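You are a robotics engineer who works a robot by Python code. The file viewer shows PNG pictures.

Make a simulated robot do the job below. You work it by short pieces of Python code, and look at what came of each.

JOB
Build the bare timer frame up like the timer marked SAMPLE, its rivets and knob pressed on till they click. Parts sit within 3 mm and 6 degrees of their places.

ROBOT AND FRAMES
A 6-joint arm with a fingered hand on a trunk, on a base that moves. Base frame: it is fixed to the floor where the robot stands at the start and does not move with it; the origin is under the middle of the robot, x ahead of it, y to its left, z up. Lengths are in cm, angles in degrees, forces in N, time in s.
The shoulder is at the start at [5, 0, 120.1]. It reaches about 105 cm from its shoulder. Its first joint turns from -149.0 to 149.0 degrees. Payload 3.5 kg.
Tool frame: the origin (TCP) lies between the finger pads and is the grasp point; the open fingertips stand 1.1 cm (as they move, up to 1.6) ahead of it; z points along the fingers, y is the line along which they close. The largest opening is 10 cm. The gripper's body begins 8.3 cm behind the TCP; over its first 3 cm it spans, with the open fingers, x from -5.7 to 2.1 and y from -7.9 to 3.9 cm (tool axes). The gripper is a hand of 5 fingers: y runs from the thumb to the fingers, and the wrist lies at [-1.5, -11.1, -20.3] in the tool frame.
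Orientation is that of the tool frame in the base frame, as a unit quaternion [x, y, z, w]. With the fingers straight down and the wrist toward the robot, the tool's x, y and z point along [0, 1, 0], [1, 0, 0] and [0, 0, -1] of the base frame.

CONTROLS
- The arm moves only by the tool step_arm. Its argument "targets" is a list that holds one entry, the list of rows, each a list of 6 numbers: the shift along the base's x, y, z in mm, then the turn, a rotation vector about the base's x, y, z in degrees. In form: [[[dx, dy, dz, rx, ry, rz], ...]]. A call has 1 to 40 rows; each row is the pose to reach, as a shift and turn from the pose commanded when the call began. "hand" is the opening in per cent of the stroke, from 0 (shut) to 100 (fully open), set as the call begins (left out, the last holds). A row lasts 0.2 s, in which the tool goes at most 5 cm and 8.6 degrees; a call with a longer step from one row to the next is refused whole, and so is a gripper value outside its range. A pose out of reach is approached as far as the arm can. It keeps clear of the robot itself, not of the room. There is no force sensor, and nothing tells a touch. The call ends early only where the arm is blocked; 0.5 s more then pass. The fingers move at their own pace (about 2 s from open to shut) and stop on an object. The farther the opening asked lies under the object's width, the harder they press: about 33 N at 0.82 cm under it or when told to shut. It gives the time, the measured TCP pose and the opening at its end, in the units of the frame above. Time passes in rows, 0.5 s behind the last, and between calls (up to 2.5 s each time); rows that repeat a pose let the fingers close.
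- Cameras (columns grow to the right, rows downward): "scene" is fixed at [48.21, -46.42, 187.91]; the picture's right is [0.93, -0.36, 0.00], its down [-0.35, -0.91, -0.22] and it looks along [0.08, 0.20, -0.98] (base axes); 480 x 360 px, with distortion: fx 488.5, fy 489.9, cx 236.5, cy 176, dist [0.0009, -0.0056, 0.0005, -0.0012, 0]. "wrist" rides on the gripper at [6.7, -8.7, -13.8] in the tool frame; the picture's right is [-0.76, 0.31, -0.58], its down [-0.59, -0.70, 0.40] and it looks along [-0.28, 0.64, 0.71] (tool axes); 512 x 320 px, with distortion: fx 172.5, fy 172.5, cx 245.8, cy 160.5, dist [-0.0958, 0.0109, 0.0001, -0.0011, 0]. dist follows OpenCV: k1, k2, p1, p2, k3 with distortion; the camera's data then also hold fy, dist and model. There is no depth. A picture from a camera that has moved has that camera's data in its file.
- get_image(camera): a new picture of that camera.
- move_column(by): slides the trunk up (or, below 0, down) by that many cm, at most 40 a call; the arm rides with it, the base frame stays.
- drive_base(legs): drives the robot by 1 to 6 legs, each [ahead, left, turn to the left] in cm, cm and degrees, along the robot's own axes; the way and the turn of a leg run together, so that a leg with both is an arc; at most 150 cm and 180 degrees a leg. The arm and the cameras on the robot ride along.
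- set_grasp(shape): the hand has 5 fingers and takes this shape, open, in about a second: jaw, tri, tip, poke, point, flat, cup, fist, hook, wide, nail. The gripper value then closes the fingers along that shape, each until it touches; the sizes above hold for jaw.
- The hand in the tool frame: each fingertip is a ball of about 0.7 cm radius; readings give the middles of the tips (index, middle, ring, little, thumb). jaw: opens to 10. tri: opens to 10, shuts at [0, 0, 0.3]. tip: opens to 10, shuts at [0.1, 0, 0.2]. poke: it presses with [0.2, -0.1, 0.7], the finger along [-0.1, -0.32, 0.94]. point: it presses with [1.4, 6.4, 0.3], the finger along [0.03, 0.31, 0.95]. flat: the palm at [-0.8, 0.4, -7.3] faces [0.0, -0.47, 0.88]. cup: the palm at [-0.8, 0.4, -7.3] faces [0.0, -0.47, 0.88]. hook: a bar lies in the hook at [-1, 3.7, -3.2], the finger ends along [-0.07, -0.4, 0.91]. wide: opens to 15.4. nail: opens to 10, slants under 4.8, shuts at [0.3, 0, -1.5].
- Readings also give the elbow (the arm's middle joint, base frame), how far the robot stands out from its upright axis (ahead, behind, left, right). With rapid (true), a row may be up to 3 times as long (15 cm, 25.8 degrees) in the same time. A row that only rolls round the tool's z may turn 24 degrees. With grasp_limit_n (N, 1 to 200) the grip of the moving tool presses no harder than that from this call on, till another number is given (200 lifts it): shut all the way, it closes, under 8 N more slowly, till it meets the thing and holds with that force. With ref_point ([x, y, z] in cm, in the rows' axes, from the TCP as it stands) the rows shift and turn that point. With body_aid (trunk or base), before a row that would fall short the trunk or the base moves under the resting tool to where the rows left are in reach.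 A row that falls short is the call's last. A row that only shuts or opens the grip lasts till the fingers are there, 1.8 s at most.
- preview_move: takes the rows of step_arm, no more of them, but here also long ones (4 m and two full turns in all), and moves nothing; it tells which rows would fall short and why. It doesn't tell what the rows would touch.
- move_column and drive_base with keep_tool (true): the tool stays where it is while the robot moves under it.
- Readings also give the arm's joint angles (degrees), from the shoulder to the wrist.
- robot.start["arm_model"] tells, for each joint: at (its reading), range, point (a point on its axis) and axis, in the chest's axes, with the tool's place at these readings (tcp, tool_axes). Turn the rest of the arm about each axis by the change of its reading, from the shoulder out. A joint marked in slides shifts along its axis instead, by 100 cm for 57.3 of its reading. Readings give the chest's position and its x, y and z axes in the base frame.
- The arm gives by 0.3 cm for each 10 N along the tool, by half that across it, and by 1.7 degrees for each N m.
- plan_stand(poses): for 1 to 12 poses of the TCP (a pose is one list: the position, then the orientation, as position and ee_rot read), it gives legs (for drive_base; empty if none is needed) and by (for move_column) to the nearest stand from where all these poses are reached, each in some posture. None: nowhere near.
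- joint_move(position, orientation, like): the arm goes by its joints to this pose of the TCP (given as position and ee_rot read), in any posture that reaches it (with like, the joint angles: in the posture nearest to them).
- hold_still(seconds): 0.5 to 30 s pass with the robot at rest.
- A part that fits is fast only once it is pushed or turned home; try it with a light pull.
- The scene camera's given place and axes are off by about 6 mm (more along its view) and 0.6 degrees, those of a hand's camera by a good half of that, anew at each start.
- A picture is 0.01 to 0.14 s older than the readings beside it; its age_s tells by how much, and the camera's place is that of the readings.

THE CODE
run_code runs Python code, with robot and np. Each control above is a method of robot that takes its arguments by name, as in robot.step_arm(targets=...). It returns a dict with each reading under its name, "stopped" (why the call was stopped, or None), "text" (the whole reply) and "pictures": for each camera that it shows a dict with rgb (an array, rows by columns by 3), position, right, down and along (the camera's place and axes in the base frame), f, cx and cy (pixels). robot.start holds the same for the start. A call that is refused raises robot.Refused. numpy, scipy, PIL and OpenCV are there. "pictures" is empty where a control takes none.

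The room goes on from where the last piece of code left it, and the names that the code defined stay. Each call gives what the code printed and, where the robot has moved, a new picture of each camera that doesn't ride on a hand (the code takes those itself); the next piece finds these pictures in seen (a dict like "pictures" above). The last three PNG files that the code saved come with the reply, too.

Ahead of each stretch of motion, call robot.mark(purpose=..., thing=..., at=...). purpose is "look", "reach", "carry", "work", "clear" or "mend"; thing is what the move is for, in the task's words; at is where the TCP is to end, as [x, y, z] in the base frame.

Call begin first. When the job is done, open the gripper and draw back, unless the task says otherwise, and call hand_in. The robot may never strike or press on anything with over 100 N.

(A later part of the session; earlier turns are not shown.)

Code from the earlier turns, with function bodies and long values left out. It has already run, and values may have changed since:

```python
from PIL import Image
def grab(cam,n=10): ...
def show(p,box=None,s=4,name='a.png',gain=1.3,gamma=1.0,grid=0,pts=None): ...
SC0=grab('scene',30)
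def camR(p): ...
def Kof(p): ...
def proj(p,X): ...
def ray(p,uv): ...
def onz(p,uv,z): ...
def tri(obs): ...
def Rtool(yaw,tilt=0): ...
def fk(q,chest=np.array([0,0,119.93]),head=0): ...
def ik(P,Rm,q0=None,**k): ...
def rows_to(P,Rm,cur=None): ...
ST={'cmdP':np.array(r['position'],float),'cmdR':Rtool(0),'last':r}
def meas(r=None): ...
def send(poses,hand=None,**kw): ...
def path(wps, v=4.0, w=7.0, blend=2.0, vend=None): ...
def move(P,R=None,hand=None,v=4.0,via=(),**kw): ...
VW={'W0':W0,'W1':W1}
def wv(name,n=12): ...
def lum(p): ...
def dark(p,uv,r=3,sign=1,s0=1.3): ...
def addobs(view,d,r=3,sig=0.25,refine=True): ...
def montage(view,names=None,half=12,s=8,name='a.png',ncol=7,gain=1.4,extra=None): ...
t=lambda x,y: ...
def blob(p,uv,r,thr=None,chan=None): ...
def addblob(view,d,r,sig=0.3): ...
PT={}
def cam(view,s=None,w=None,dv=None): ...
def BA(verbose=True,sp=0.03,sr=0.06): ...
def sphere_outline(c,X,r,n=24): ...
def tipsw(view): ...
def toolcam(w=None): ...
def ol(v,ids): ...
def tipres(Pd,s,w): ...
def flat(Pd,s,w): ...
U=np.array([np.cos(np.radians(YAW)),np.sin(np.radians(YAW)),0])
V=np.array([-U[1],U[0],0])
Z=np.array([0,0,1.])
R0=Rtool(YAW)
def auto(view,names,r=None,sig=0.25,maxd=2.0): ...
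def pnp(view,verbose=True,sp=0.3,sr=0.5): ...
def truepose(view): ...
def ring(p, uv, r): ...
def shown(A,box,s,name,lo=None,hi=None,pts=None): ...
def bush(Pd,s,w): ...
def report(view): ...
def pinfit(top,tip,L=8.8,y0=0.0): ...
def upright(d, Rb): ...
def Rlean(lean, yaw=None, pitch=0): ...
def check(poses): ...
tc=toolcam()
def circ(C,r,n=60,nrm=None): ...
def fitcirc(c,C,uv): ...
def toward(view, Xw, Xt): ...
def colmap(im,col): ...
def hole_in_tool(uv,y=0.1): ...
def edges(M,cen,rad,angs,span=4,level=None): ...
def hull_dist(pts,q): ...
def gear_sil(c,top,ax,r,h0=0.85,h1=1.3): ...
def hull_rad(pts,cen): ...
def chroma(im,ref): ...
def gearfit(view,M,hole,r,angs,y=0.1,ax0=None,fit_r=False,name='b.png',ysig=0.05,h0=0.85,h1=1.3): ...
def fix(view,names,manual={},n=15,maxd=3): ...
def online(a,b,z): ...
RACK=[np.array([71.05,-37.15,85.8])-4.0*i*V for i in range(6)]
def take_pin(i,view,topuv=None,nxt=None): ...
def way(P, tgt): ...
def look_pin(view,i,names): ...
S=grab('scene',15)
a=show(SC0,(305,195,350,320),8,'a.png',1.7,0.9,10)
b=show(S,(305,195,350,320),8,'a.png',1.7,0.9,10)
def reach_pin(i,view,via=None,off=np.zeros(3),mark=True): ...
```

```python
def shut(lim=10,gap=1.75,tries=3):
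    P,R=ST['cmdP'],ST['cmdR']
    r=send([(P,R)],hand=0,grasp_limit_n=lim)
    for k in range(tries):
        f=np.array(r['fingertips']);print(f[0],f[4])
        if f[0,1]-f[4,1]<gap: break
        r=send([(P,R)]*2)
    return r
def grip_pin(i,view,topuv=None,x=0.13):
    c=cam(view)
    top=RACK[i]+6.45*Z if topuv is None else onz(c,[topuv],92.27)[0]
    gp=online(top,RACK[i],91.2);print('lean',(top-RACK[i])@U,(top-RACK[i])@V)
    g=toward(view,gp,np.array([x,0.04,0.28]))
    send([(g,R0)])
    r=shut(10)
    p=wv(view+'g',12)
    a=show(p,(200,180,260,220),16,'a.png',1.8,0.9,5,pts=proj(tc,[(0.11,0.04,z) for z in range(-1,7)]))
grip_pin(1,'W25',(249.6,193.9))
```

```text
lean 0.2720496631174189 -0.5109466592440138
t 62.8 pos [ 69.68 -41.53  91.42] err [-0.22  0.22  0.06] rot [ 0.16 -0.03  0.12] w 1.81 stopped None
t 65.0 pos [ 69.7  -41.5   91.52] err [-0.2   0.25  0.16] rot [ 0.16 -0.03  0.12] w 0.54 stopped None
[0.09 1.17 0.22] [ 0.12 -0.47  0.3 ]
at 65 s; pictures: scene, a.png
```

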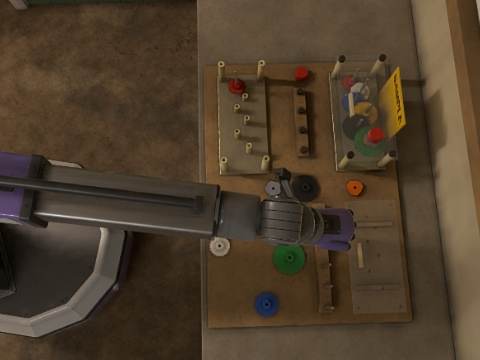

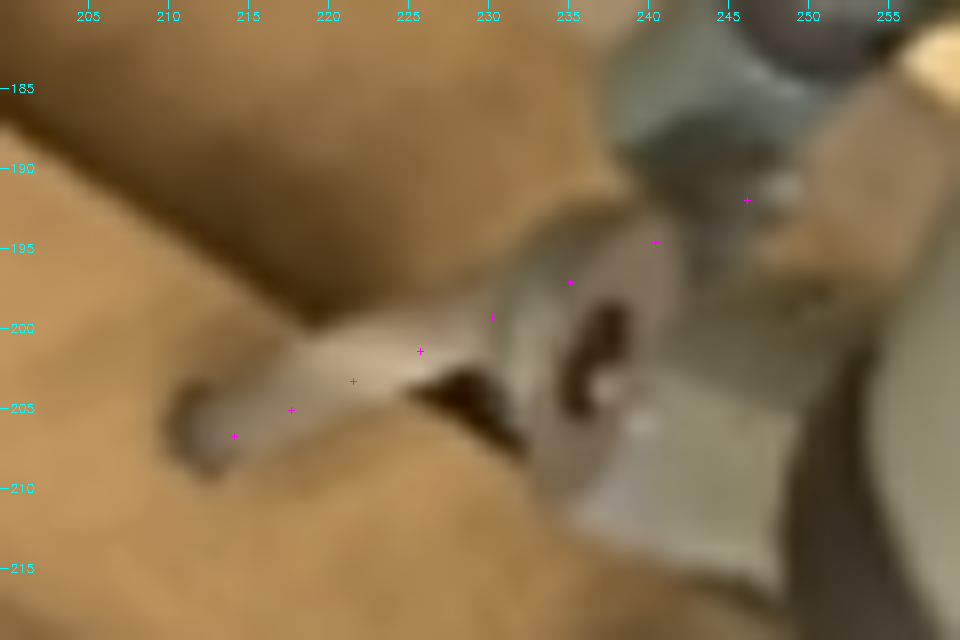

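```python
print(hole_in_tool((247.3,190.6),0.35))
b=PT['b2'];robot.mark(purpose='carry',thing='axle pin 2',at=[b[0],b[1],92.1])
P=ST['cmdP']
r=send([(P+0.5*Z+0.05*V,R0),(P+1.5*Z+0.12*V,R0),(P+2.7*Z+0.2*V,R0),(P+3.6*Z+0.2*V,R0)]);print(r['fingertips'])
def see_pin(view):
    p=wv(view,20);im=p['rgb'];ch=(im[...,2]/(im.sum(2)+10))
    pts=np.r_[proj(tc,[(0.11,0.04,z) for z in (-1,7.9)])]
    a=show(p,(195,185,255,222),22,'b.png',1.7,0.9,5,pts=pts);b=shown(ch,(195,185,255,222),22,'b.png')
    Image.fromarray(np.vstack([a,b])).save('b.png')
see_pin('W26')
```

```text
[-0.03  0.35 -0.84]
t 66.3 pos [ 70.02 -41.43  94.98] err [0.06 0.14 0.02] rot [0.09 0.07 0.12] w 0.08 stopped None
[[0.25, 0.69, 0.23], [-0.87, -1.29, -4.42], [-2.4, -1.89, -5.44], [-3.26, -1.68, -6.21], [0.28, 0.08, 0.09]]
at 66 s; pictures: scene, b.png
```

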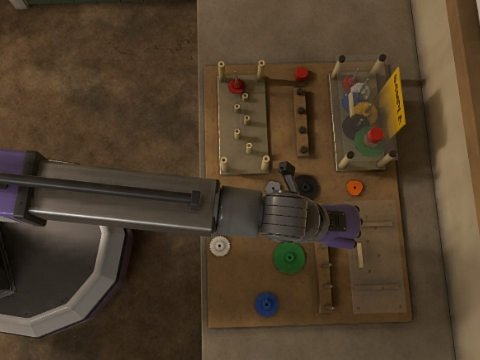

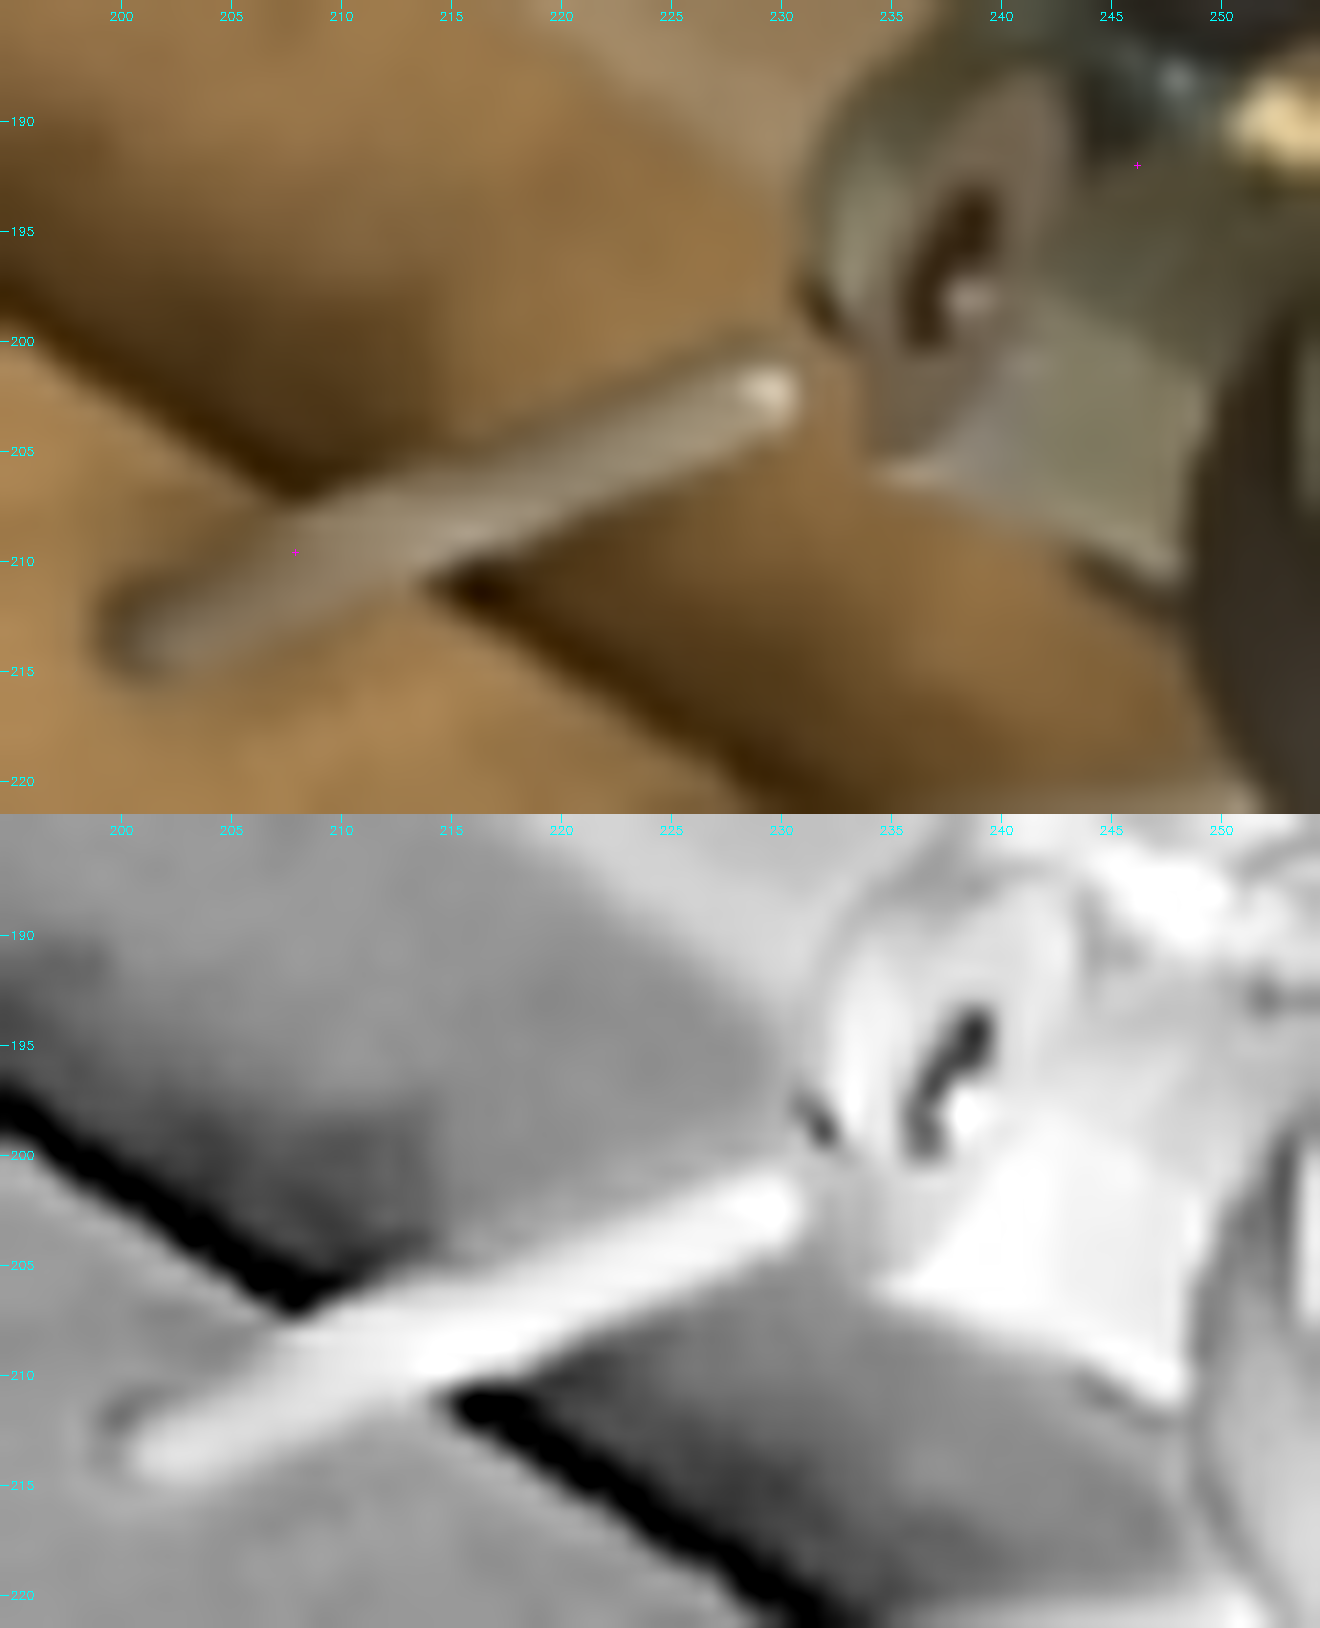

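```python
robot.mark(purpose='mend',thing='axle pin 2',at=[69.9,-41.5,91.2])
P,R=fix('W26',['green','gray','black','orange','blue','pNR'])
top=onz(cam('W26'),[(229.3,202.2)],92.27)[0];print('lean',(top-RACK[1])@U,(top-RACK[1])@V)
gp=online(top,RACK[1],90.95)
g=toward('W26',gp,np.array([0.13,0.1,0.28]))+np.array([0.1,-0.08,-0.05])
P=ST['cmdP']
send([(P,R0),(P,R0),(P+(g-P)*[1,1,0.1],R0),(P+(g-P)*[1,1,0.3],R0),(P+(g-P)*[1,1,0.6],R0),(P+(g-P)*[1,1,0.87],R0),(g,R0)],hand=18);print(ST['last']['fingertips'])
P,R=fix('W27',['green','gray','black','orange','blue','pNR'])
print('pin in tool',R.T@(gp-P))
c=cam('W27');axp=[RACK[1]+h*Z for h in (0,2,4,6.45)]
show(VW['W27'],(205,175,270,225),20,'b.png',1.8,0.9,5,pts=proj(c,axp+[top]))
```

```text
W26 dv [ 0.15  0.04  0.04  0.02 -0.04 -0.01] sd [0.03 0.03 0.05 0.1  0.1  0.08] rms 0.09
{'green': (-0.1, -0.1), 'gray': (-0.0, 0.1), 'black': (-0.0, -0.1), 'orange': (0.1, -0.1)}
W26 true [ 69.96 -41.38  94.96] true-cmd [ 0.    0.18 -0.  ] rot [ 0.04 -0.02  0.36] read-cmd [0.06 0.14 0.02]
lean 0.4323289096278095 -0.5442636579802158
t 68.7 pos [ 69.78 -41.66  91.24] err [-0.08  0.14  0.06] rot [ 0.16 -0.03  0.12] w 2.28 stopped None
[[0.18, 1.54, 0.3], [-0.85, -1.16, -3.2], [-2.37, -1.56, -4.06], [-3.36, -1.61, -4.85], [-0.05, -1.66, 0.34]]
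W27 dv [-0.06 -0.09 -0.08 -0.02  0.04 -0.05] sd [0.02 0.02 0.04 0.1  0.1  0.08] rms 0.19
{'green': (0.1, -0.0), 'gray': (-0.2, -0.2), 'black': (0.1, 0.2), 'orange': (0.1, 0.4)}
W27 true [ 69.76 -41.68  91.28] true-cmd [-0.09  0.12  0.09] rot [ 0.03 -0.02  0.28] read-cmd [-0.08  0.14  0.06]
pin in tool [0.26 0.05 0.33]
at 69 s; pictures: scene, b.png
```

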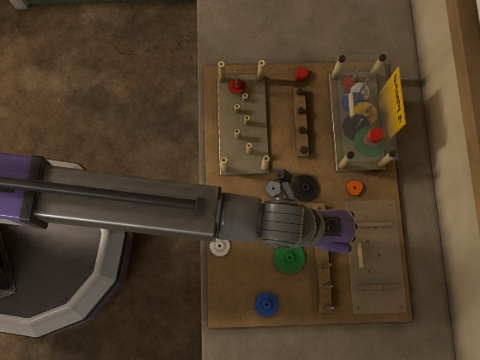

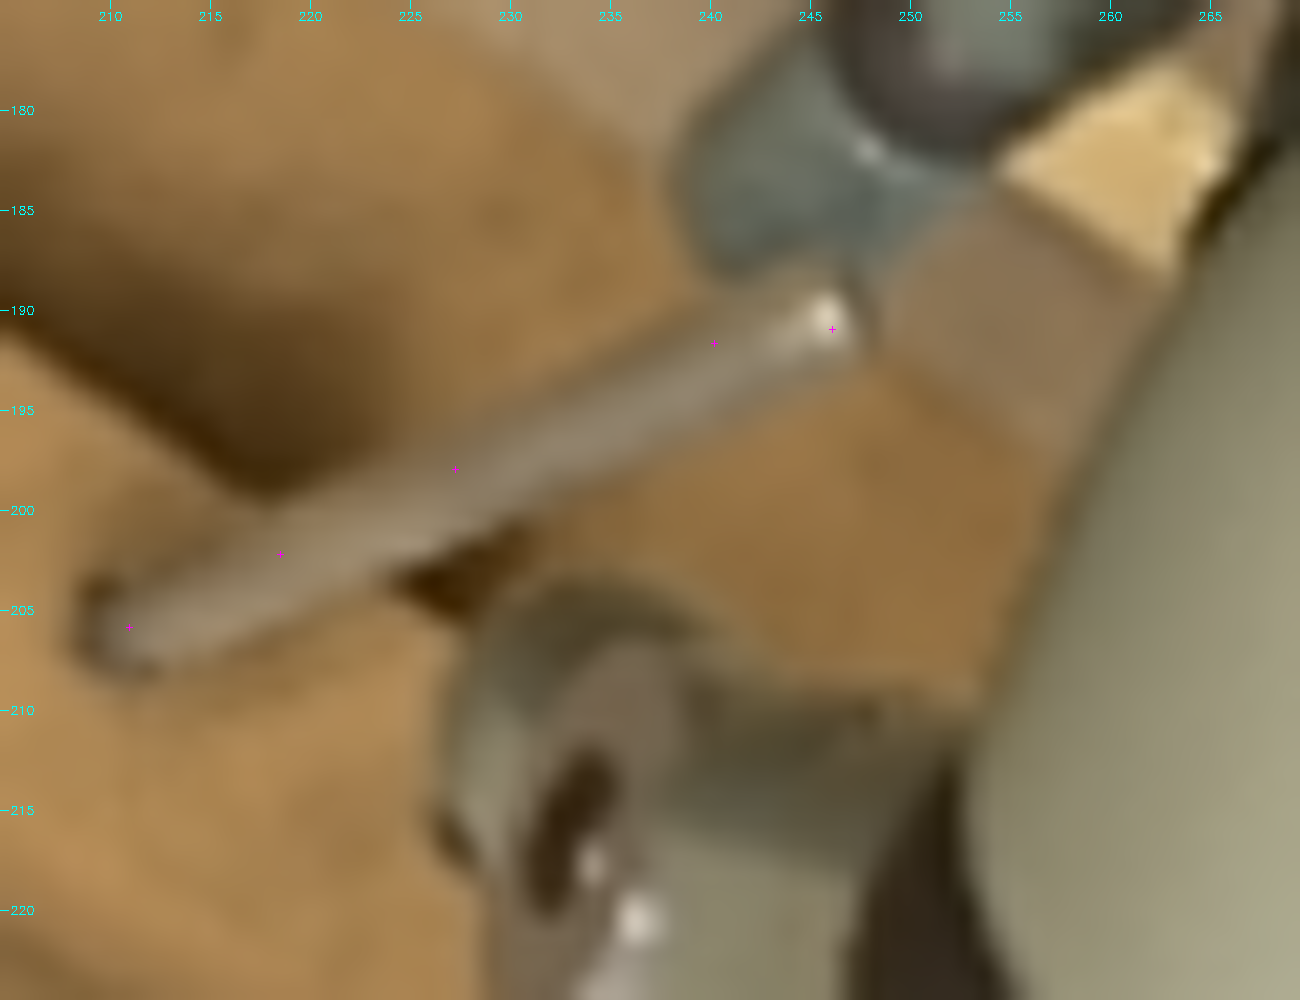

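```python
P=ST['cmdP']+0.08*V
r=send([(P,R0)]*10,hand=0,grasp_limit_n=12);print(r['fingertips'])
see_pin('W28')
```

```text
t 72.4 pos [ 69.77 -41.65  91.28] err [-0.11  0.07  0.1 ] rot [ 0.16 -0.03  0.12] w 1.32 stopped None
[[0.12, 1.06, 0.16], [-0.87, -0.98, -3.59], [-2.34, -1.92, -5.03], [-3.07, -1.82, -5.99], [0.21, -0.01, 0.07]]
at 74 s; pictures: scene, b.png
```

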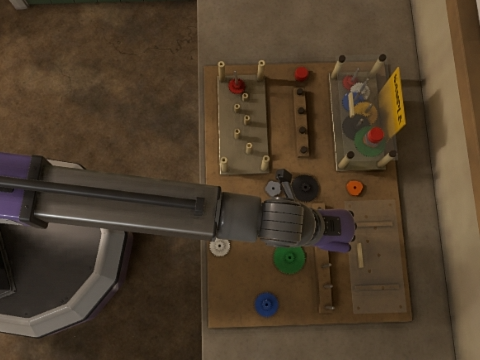

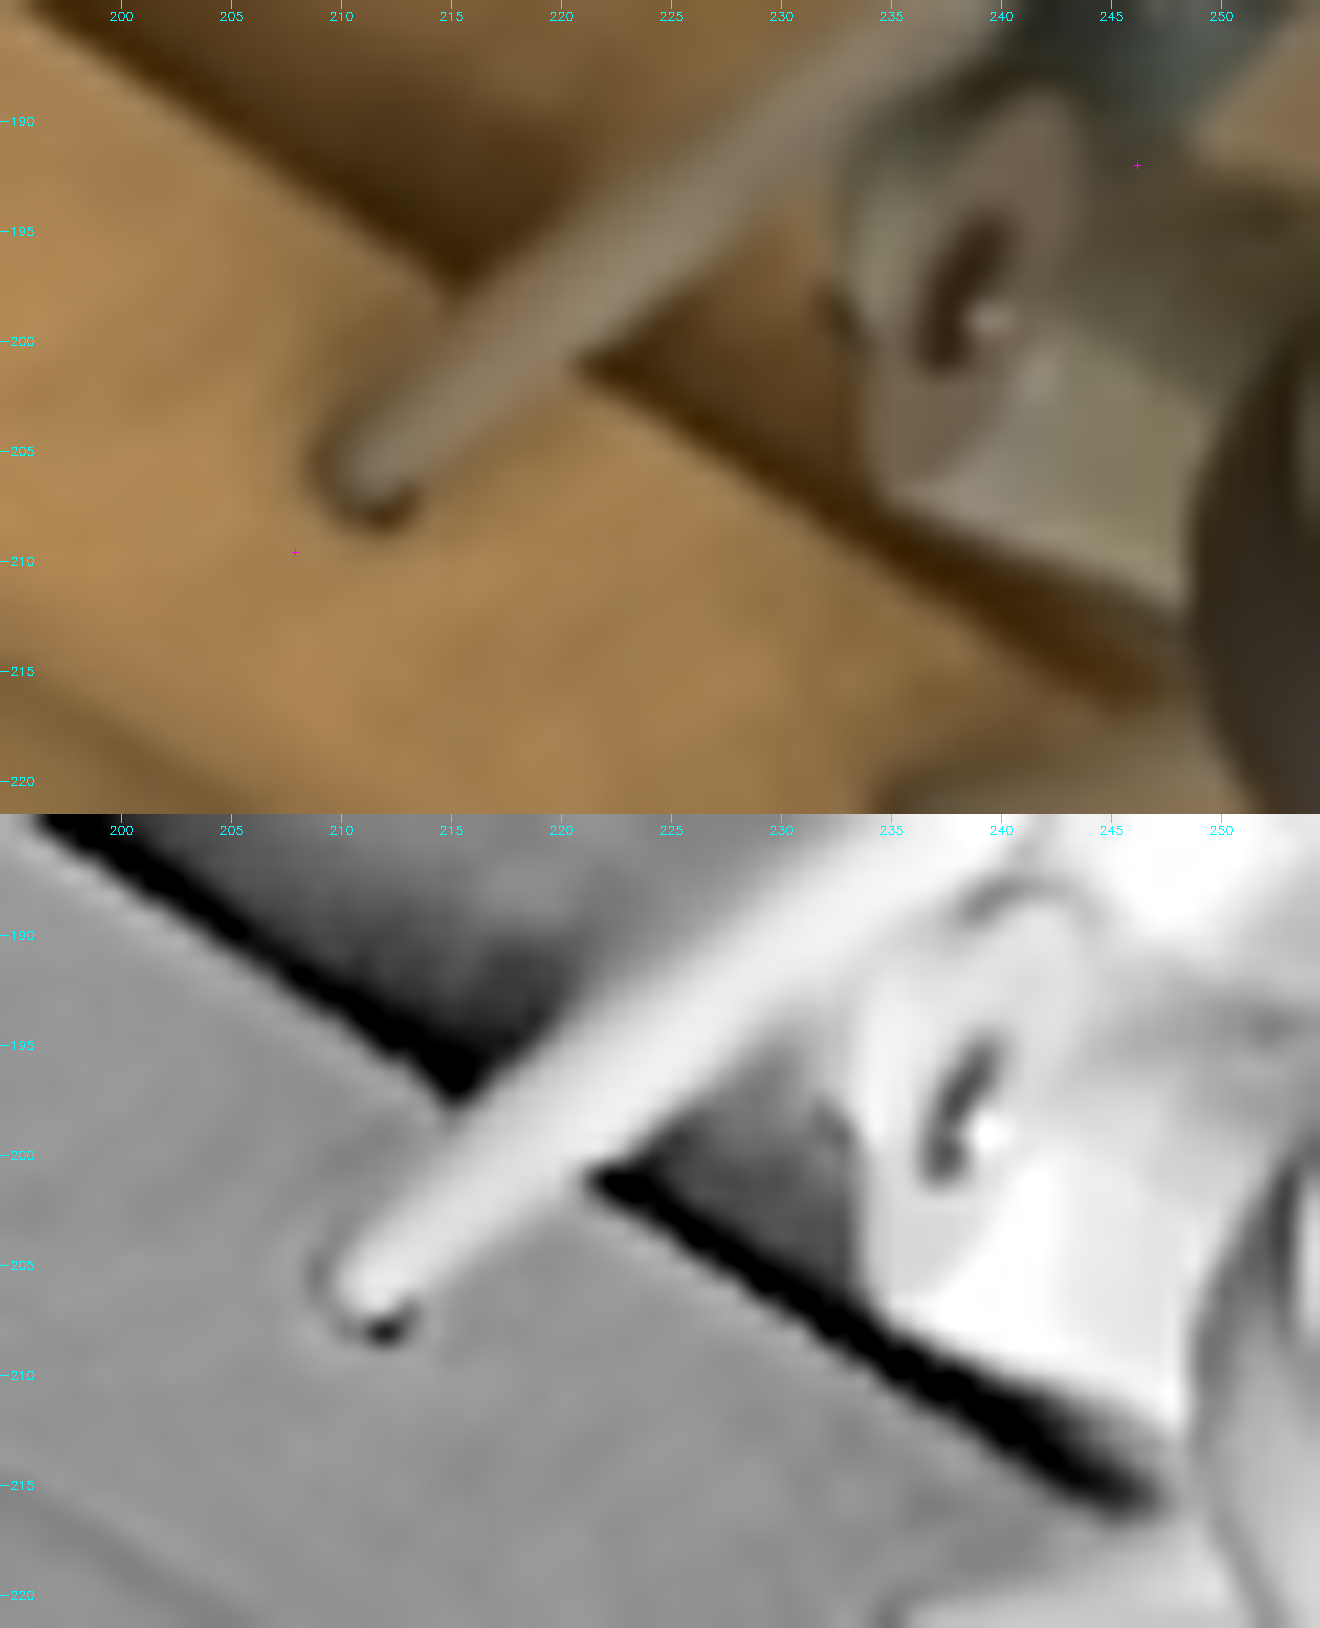

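```python
P=ST['cmdP']
r=send([(P,R0)],hand=16,grasp_limit_n=200);print(r['fingertips'])
P,R=fix('W29',['green','gray','black','orange','blue','pNR'])
c=cam('W29');axp=[RACK[1]+h*Z for h in (0,2,4,6.45)]
show(VW['W29'],(205,170,270,220),20,'b.png',1.8,0.9,5,pts=proj(c,axp))
```

```text
t 77.0 pos [ 69.78 -41.65  91.17] err [-0.1   0.07 -0.01] rot [ 0.16 -0.03  0.12] w 1.32 stopped None
[[0.15, 1.37, 0.31], [-0.9, -1.21, -3.26], [-2.44, -1.73, -4.29], [-3.31, -1.71, -5.32], [-0.03, -1.52, 0.32]]
W29 dv [ 0.13 -0.01 -0.03  0.   -0.    0.01] sd [0.02 0.02 0.04 0.1  0.09 0.07] rms 0.13
{'green': (0.0, -0.3), 'gray': (-0.1, 0.0), 'black': (0.0, -0.0), 'orange': (0.1, 0.2)}
W29 true [ 69.8  -41.54  91.24] true-cmd [-0.08  0.18  0.06] rot [0.01 0.06 0.24] read-cmd [-0.1   0.07 -0.01]
at 77 s; pictures: scene, b.png
```

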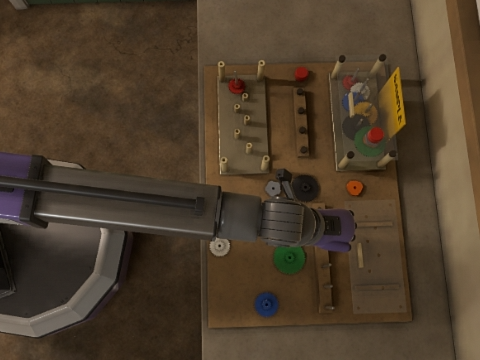

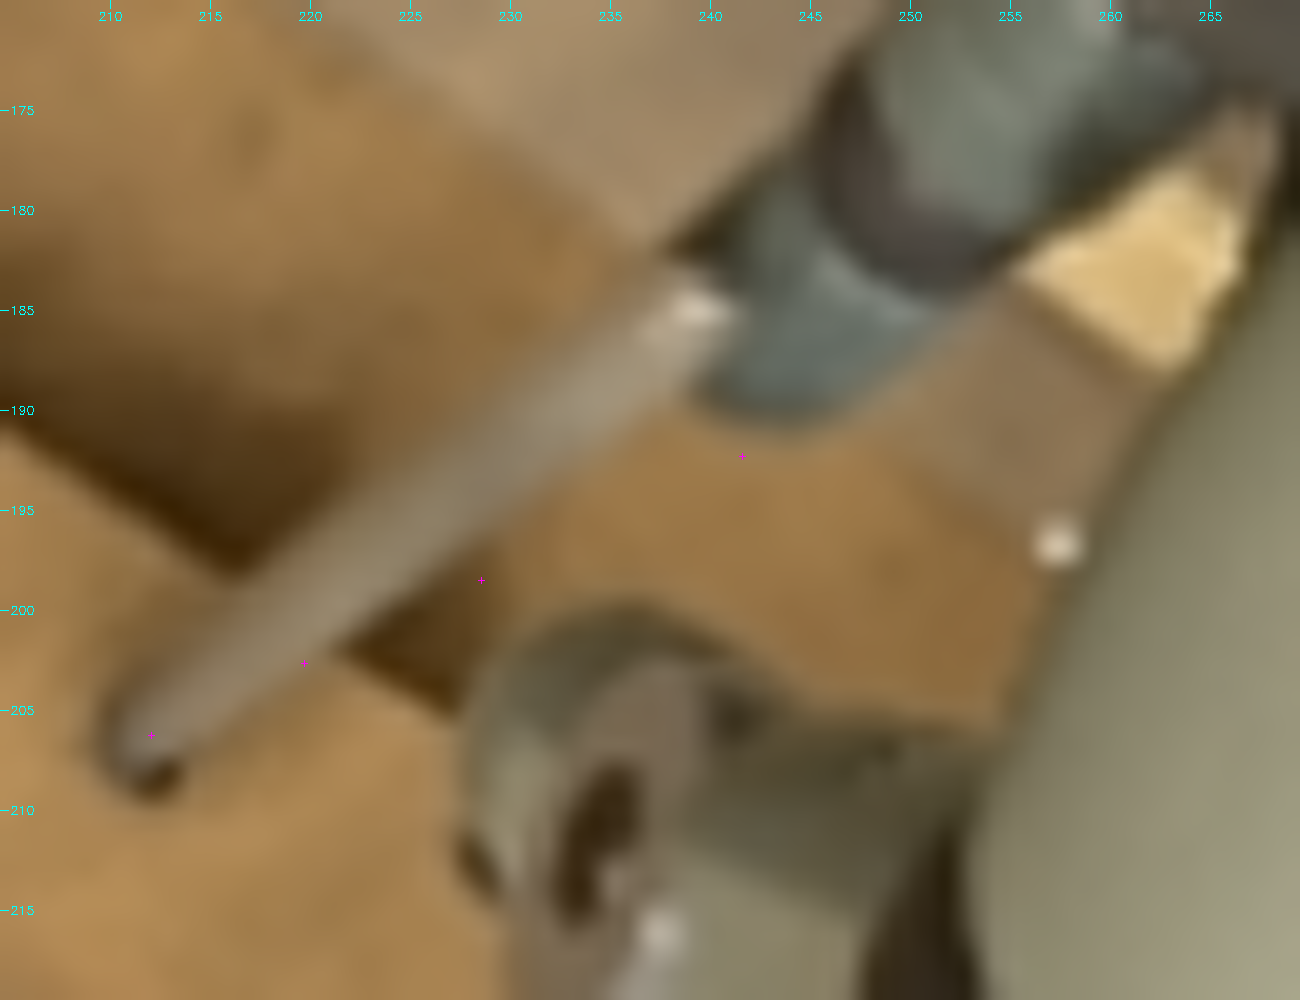

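```python
top=onz(cam('W29'),[(239.2,184.7)],92.27)[0];print('lean',(top-RACK[1])@U,(top-RACK[1])@V)
gp=online(top,RACK[1],90.95)
g=toward('W29',gp,np.array([0.13,0.05,0.28]))
send([(g,R0)])
P,R=fix('W30',['green','gray','black','orange','blue','pNR'])
print('pin in tool',R.T@(gp-P))
c=cam('W30');axp=[RACK[1]+h*Z for h in (0,2,4,6.45)]
show(VW['W30'],(205,170,270,220),20,'b.png',1.8,0.9,5,pts=proj(c,axp+[top]))
```

```text
lean 0.5252114301507005 0.539474396037847
t 77.7 pos [ 70.17 -40.88  91.24] err [-0.07  0.06  0.07] rot [0.09 0.07 0.12] w 1.54 stopped None
W30 dv [ 0.01  0.01 -0.11  0.   -0.   -0.01] sd [0.02 0.02 0.04 0.1  0.09 0.07] rms 0.09
{'green': (-0.1, -0.1), 'gray': (-0.0, 0.1), 'black': (0.1, -0.1), 'orange': (0.0, 0.2)}
W30 true [ 70.16 -40.82  91.24] true-cmd [-0.08  0.12  0.06] rot [-0.02  0.09  0.33] read-cmd [-0.07  0.06  0.07]
pin in tool [0.19 0.03 0.28]
at 78 s; pictures: scene, b.png
```

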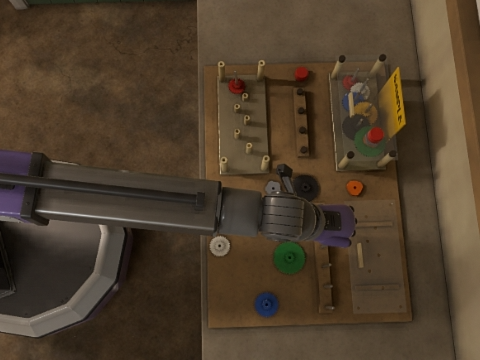

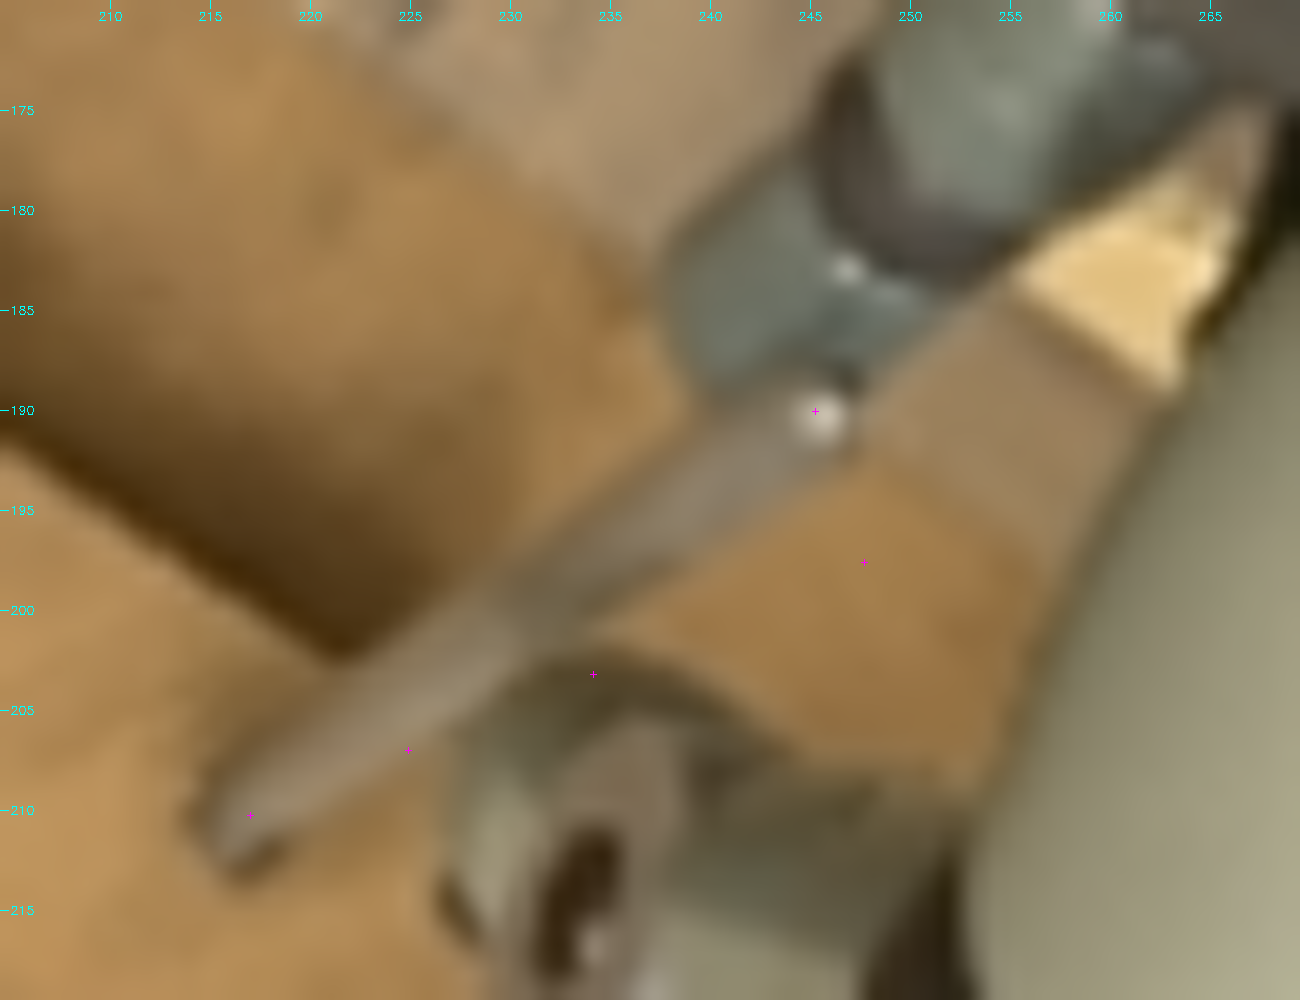

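```python
P=ST['cmdP']+0.06*V-0.1*U
r=send([(P,R0)]*3,hand=2);print(r['fingertips'])
see_pin('W31')
```

```text
t 78.8 pos [ 70.08 -40.81  91.15] err [-0.09  0.04 -0.02] rot [ 0.16 -0.03  0.12] w 1.06 stopped None
[[0.12, 1.45, 0.32], [-0.87, -1.29, -3.19], [-2.42, -1.65, -3.97], [-3.31, -1.61, -4.89], [0.1, -0.95, 0.31]]
at 79 s; pictures: scene, b.png
```

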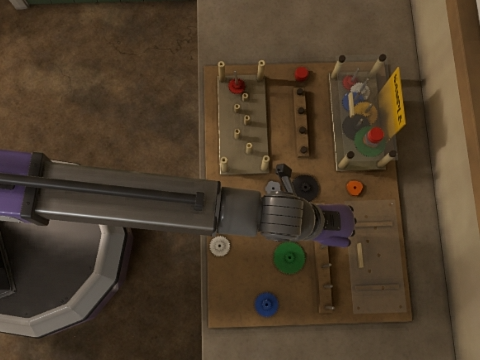

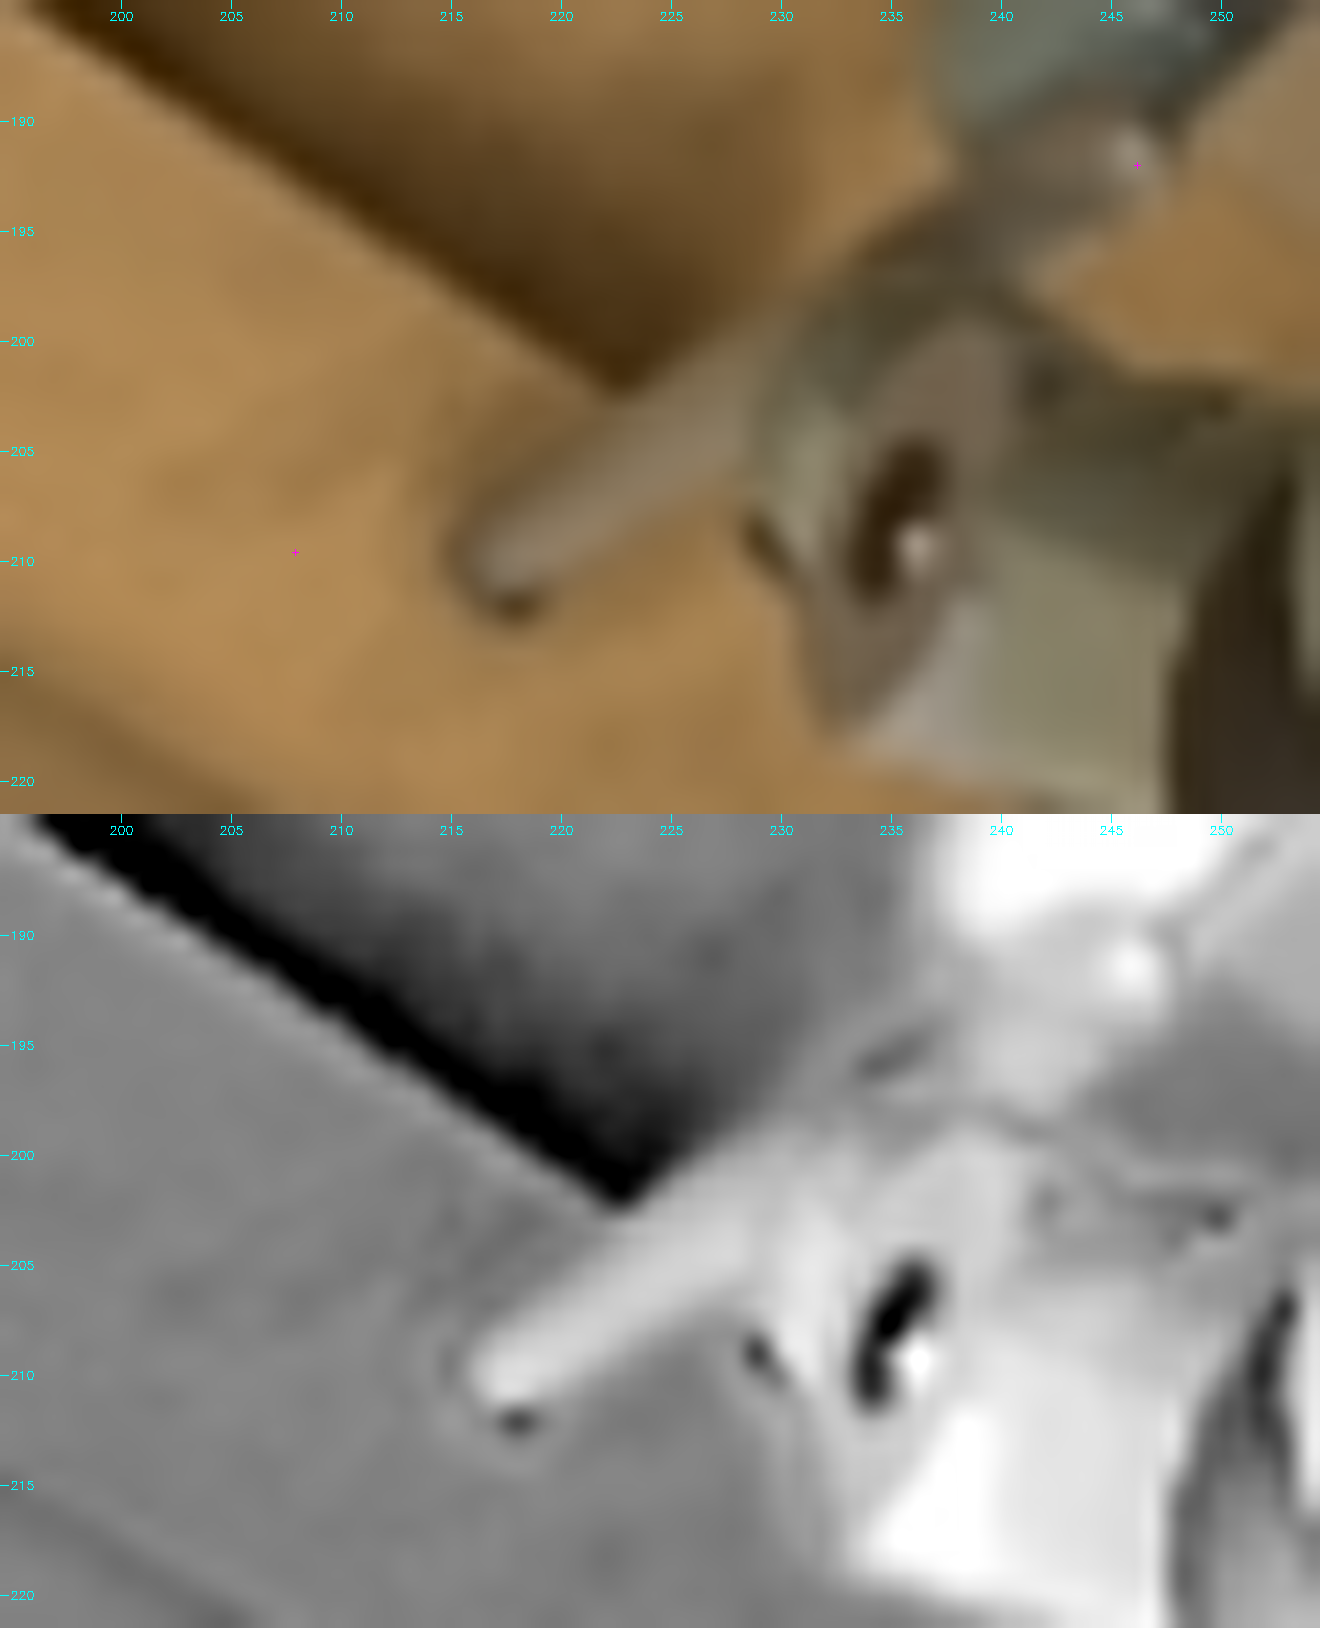

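```python
r=robot.hold_still(seconds=0.5);ST['last']=r;print(r['time_s'],r['grip_width'],r['fingertips'])
see_pin('W32')
p=VW['W32'];a=show(p,(220,170,270,220),14,'a.png',1.8,0.9,5,pts=ol('W32',[0,4]));b=show(VW['W31'],(220,170,270,220),14,'a.png',1.8,0.9,5,pts=ol('W31',[0,4]))
Image.fromarray(np.hstack([b,a])).save('a.png')
```

```text
79.8 1.67 [[0.14, 1.07, 0.18], [-0.87, -1.29, -3.19], [-2.42, -1.65, -3.97], [-3.31, -1.61, -4.89], [0.1, -0.95, 0.31]]
at 80 s; pictures: scene, b.png, a.png
```

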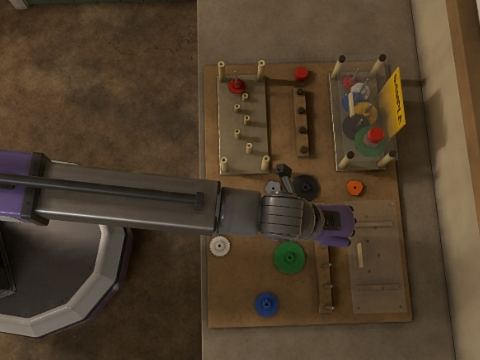

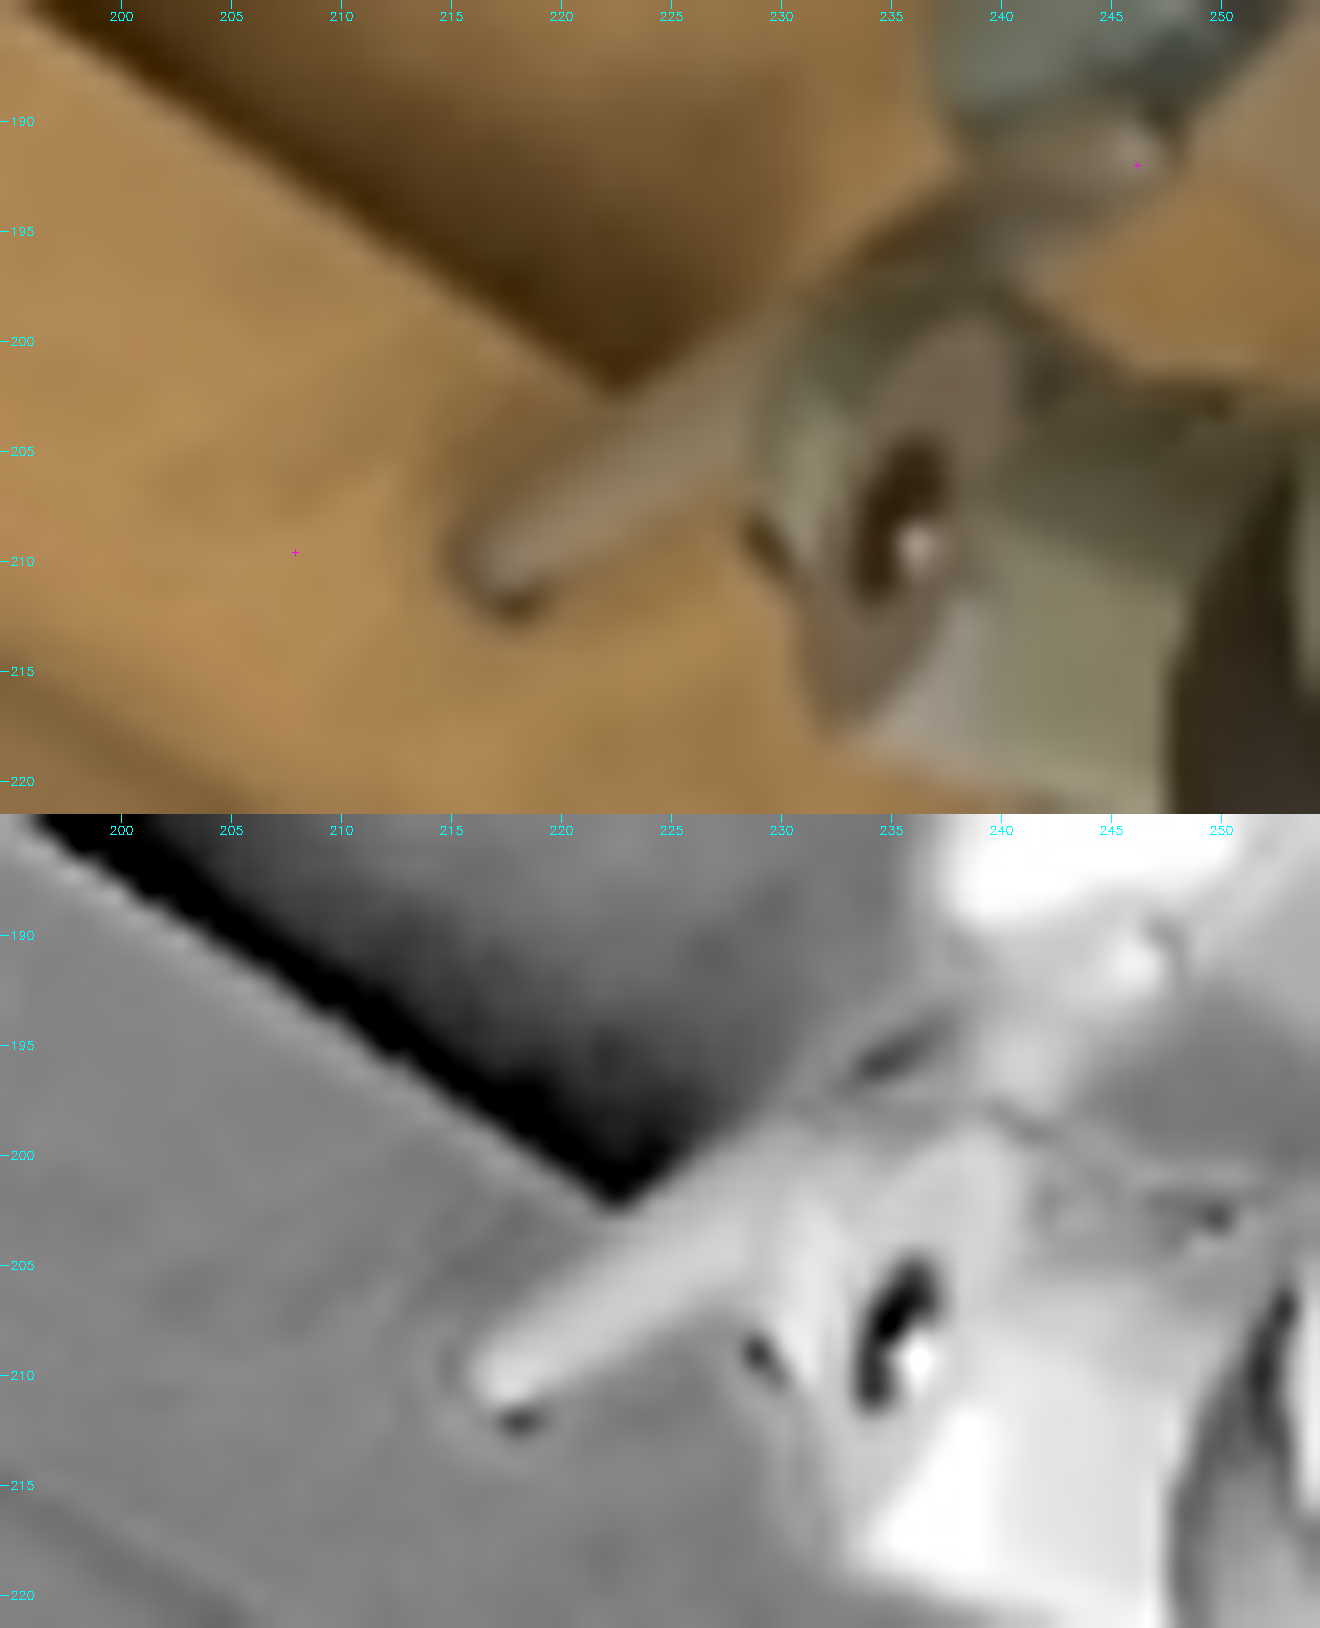

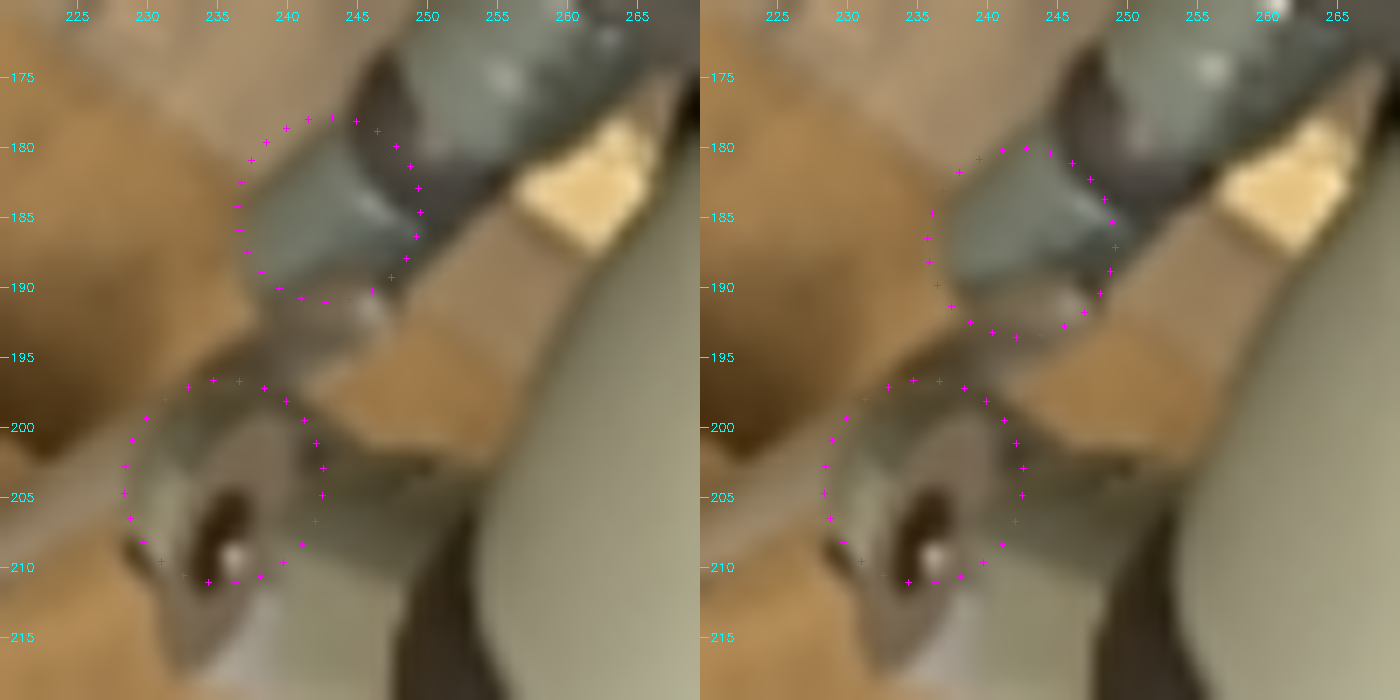

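```python
b=PT['b2'];robot.mark(purpose='carry',thing='axle pin 2',at=[b[0],b[1],92.1])
P=ST['cmdP']
r=send([(P+0.3*Z-0.04*V-0.04*U,R0),(P+0.8*Z-0.08*V-0.08*U,R0)]);print(r['fingertips'])
see_pin('W33')
```

```text
t 80.8 pos [ 69.98 -40.85  92.  ] err [-0.09  0.05  0.03] rot [ 0.16 -0.03  0.12] w 1.01 stopped None
[[0.09, 1.5, 0.35], [-0.87, -1.29, -3.19], [-2.42, -1.65, -3.97], [-3.31, -1.61, -4.89], [0.1, -0.95, 0.31]]
at 81 s; pictures: scene, b.png
```

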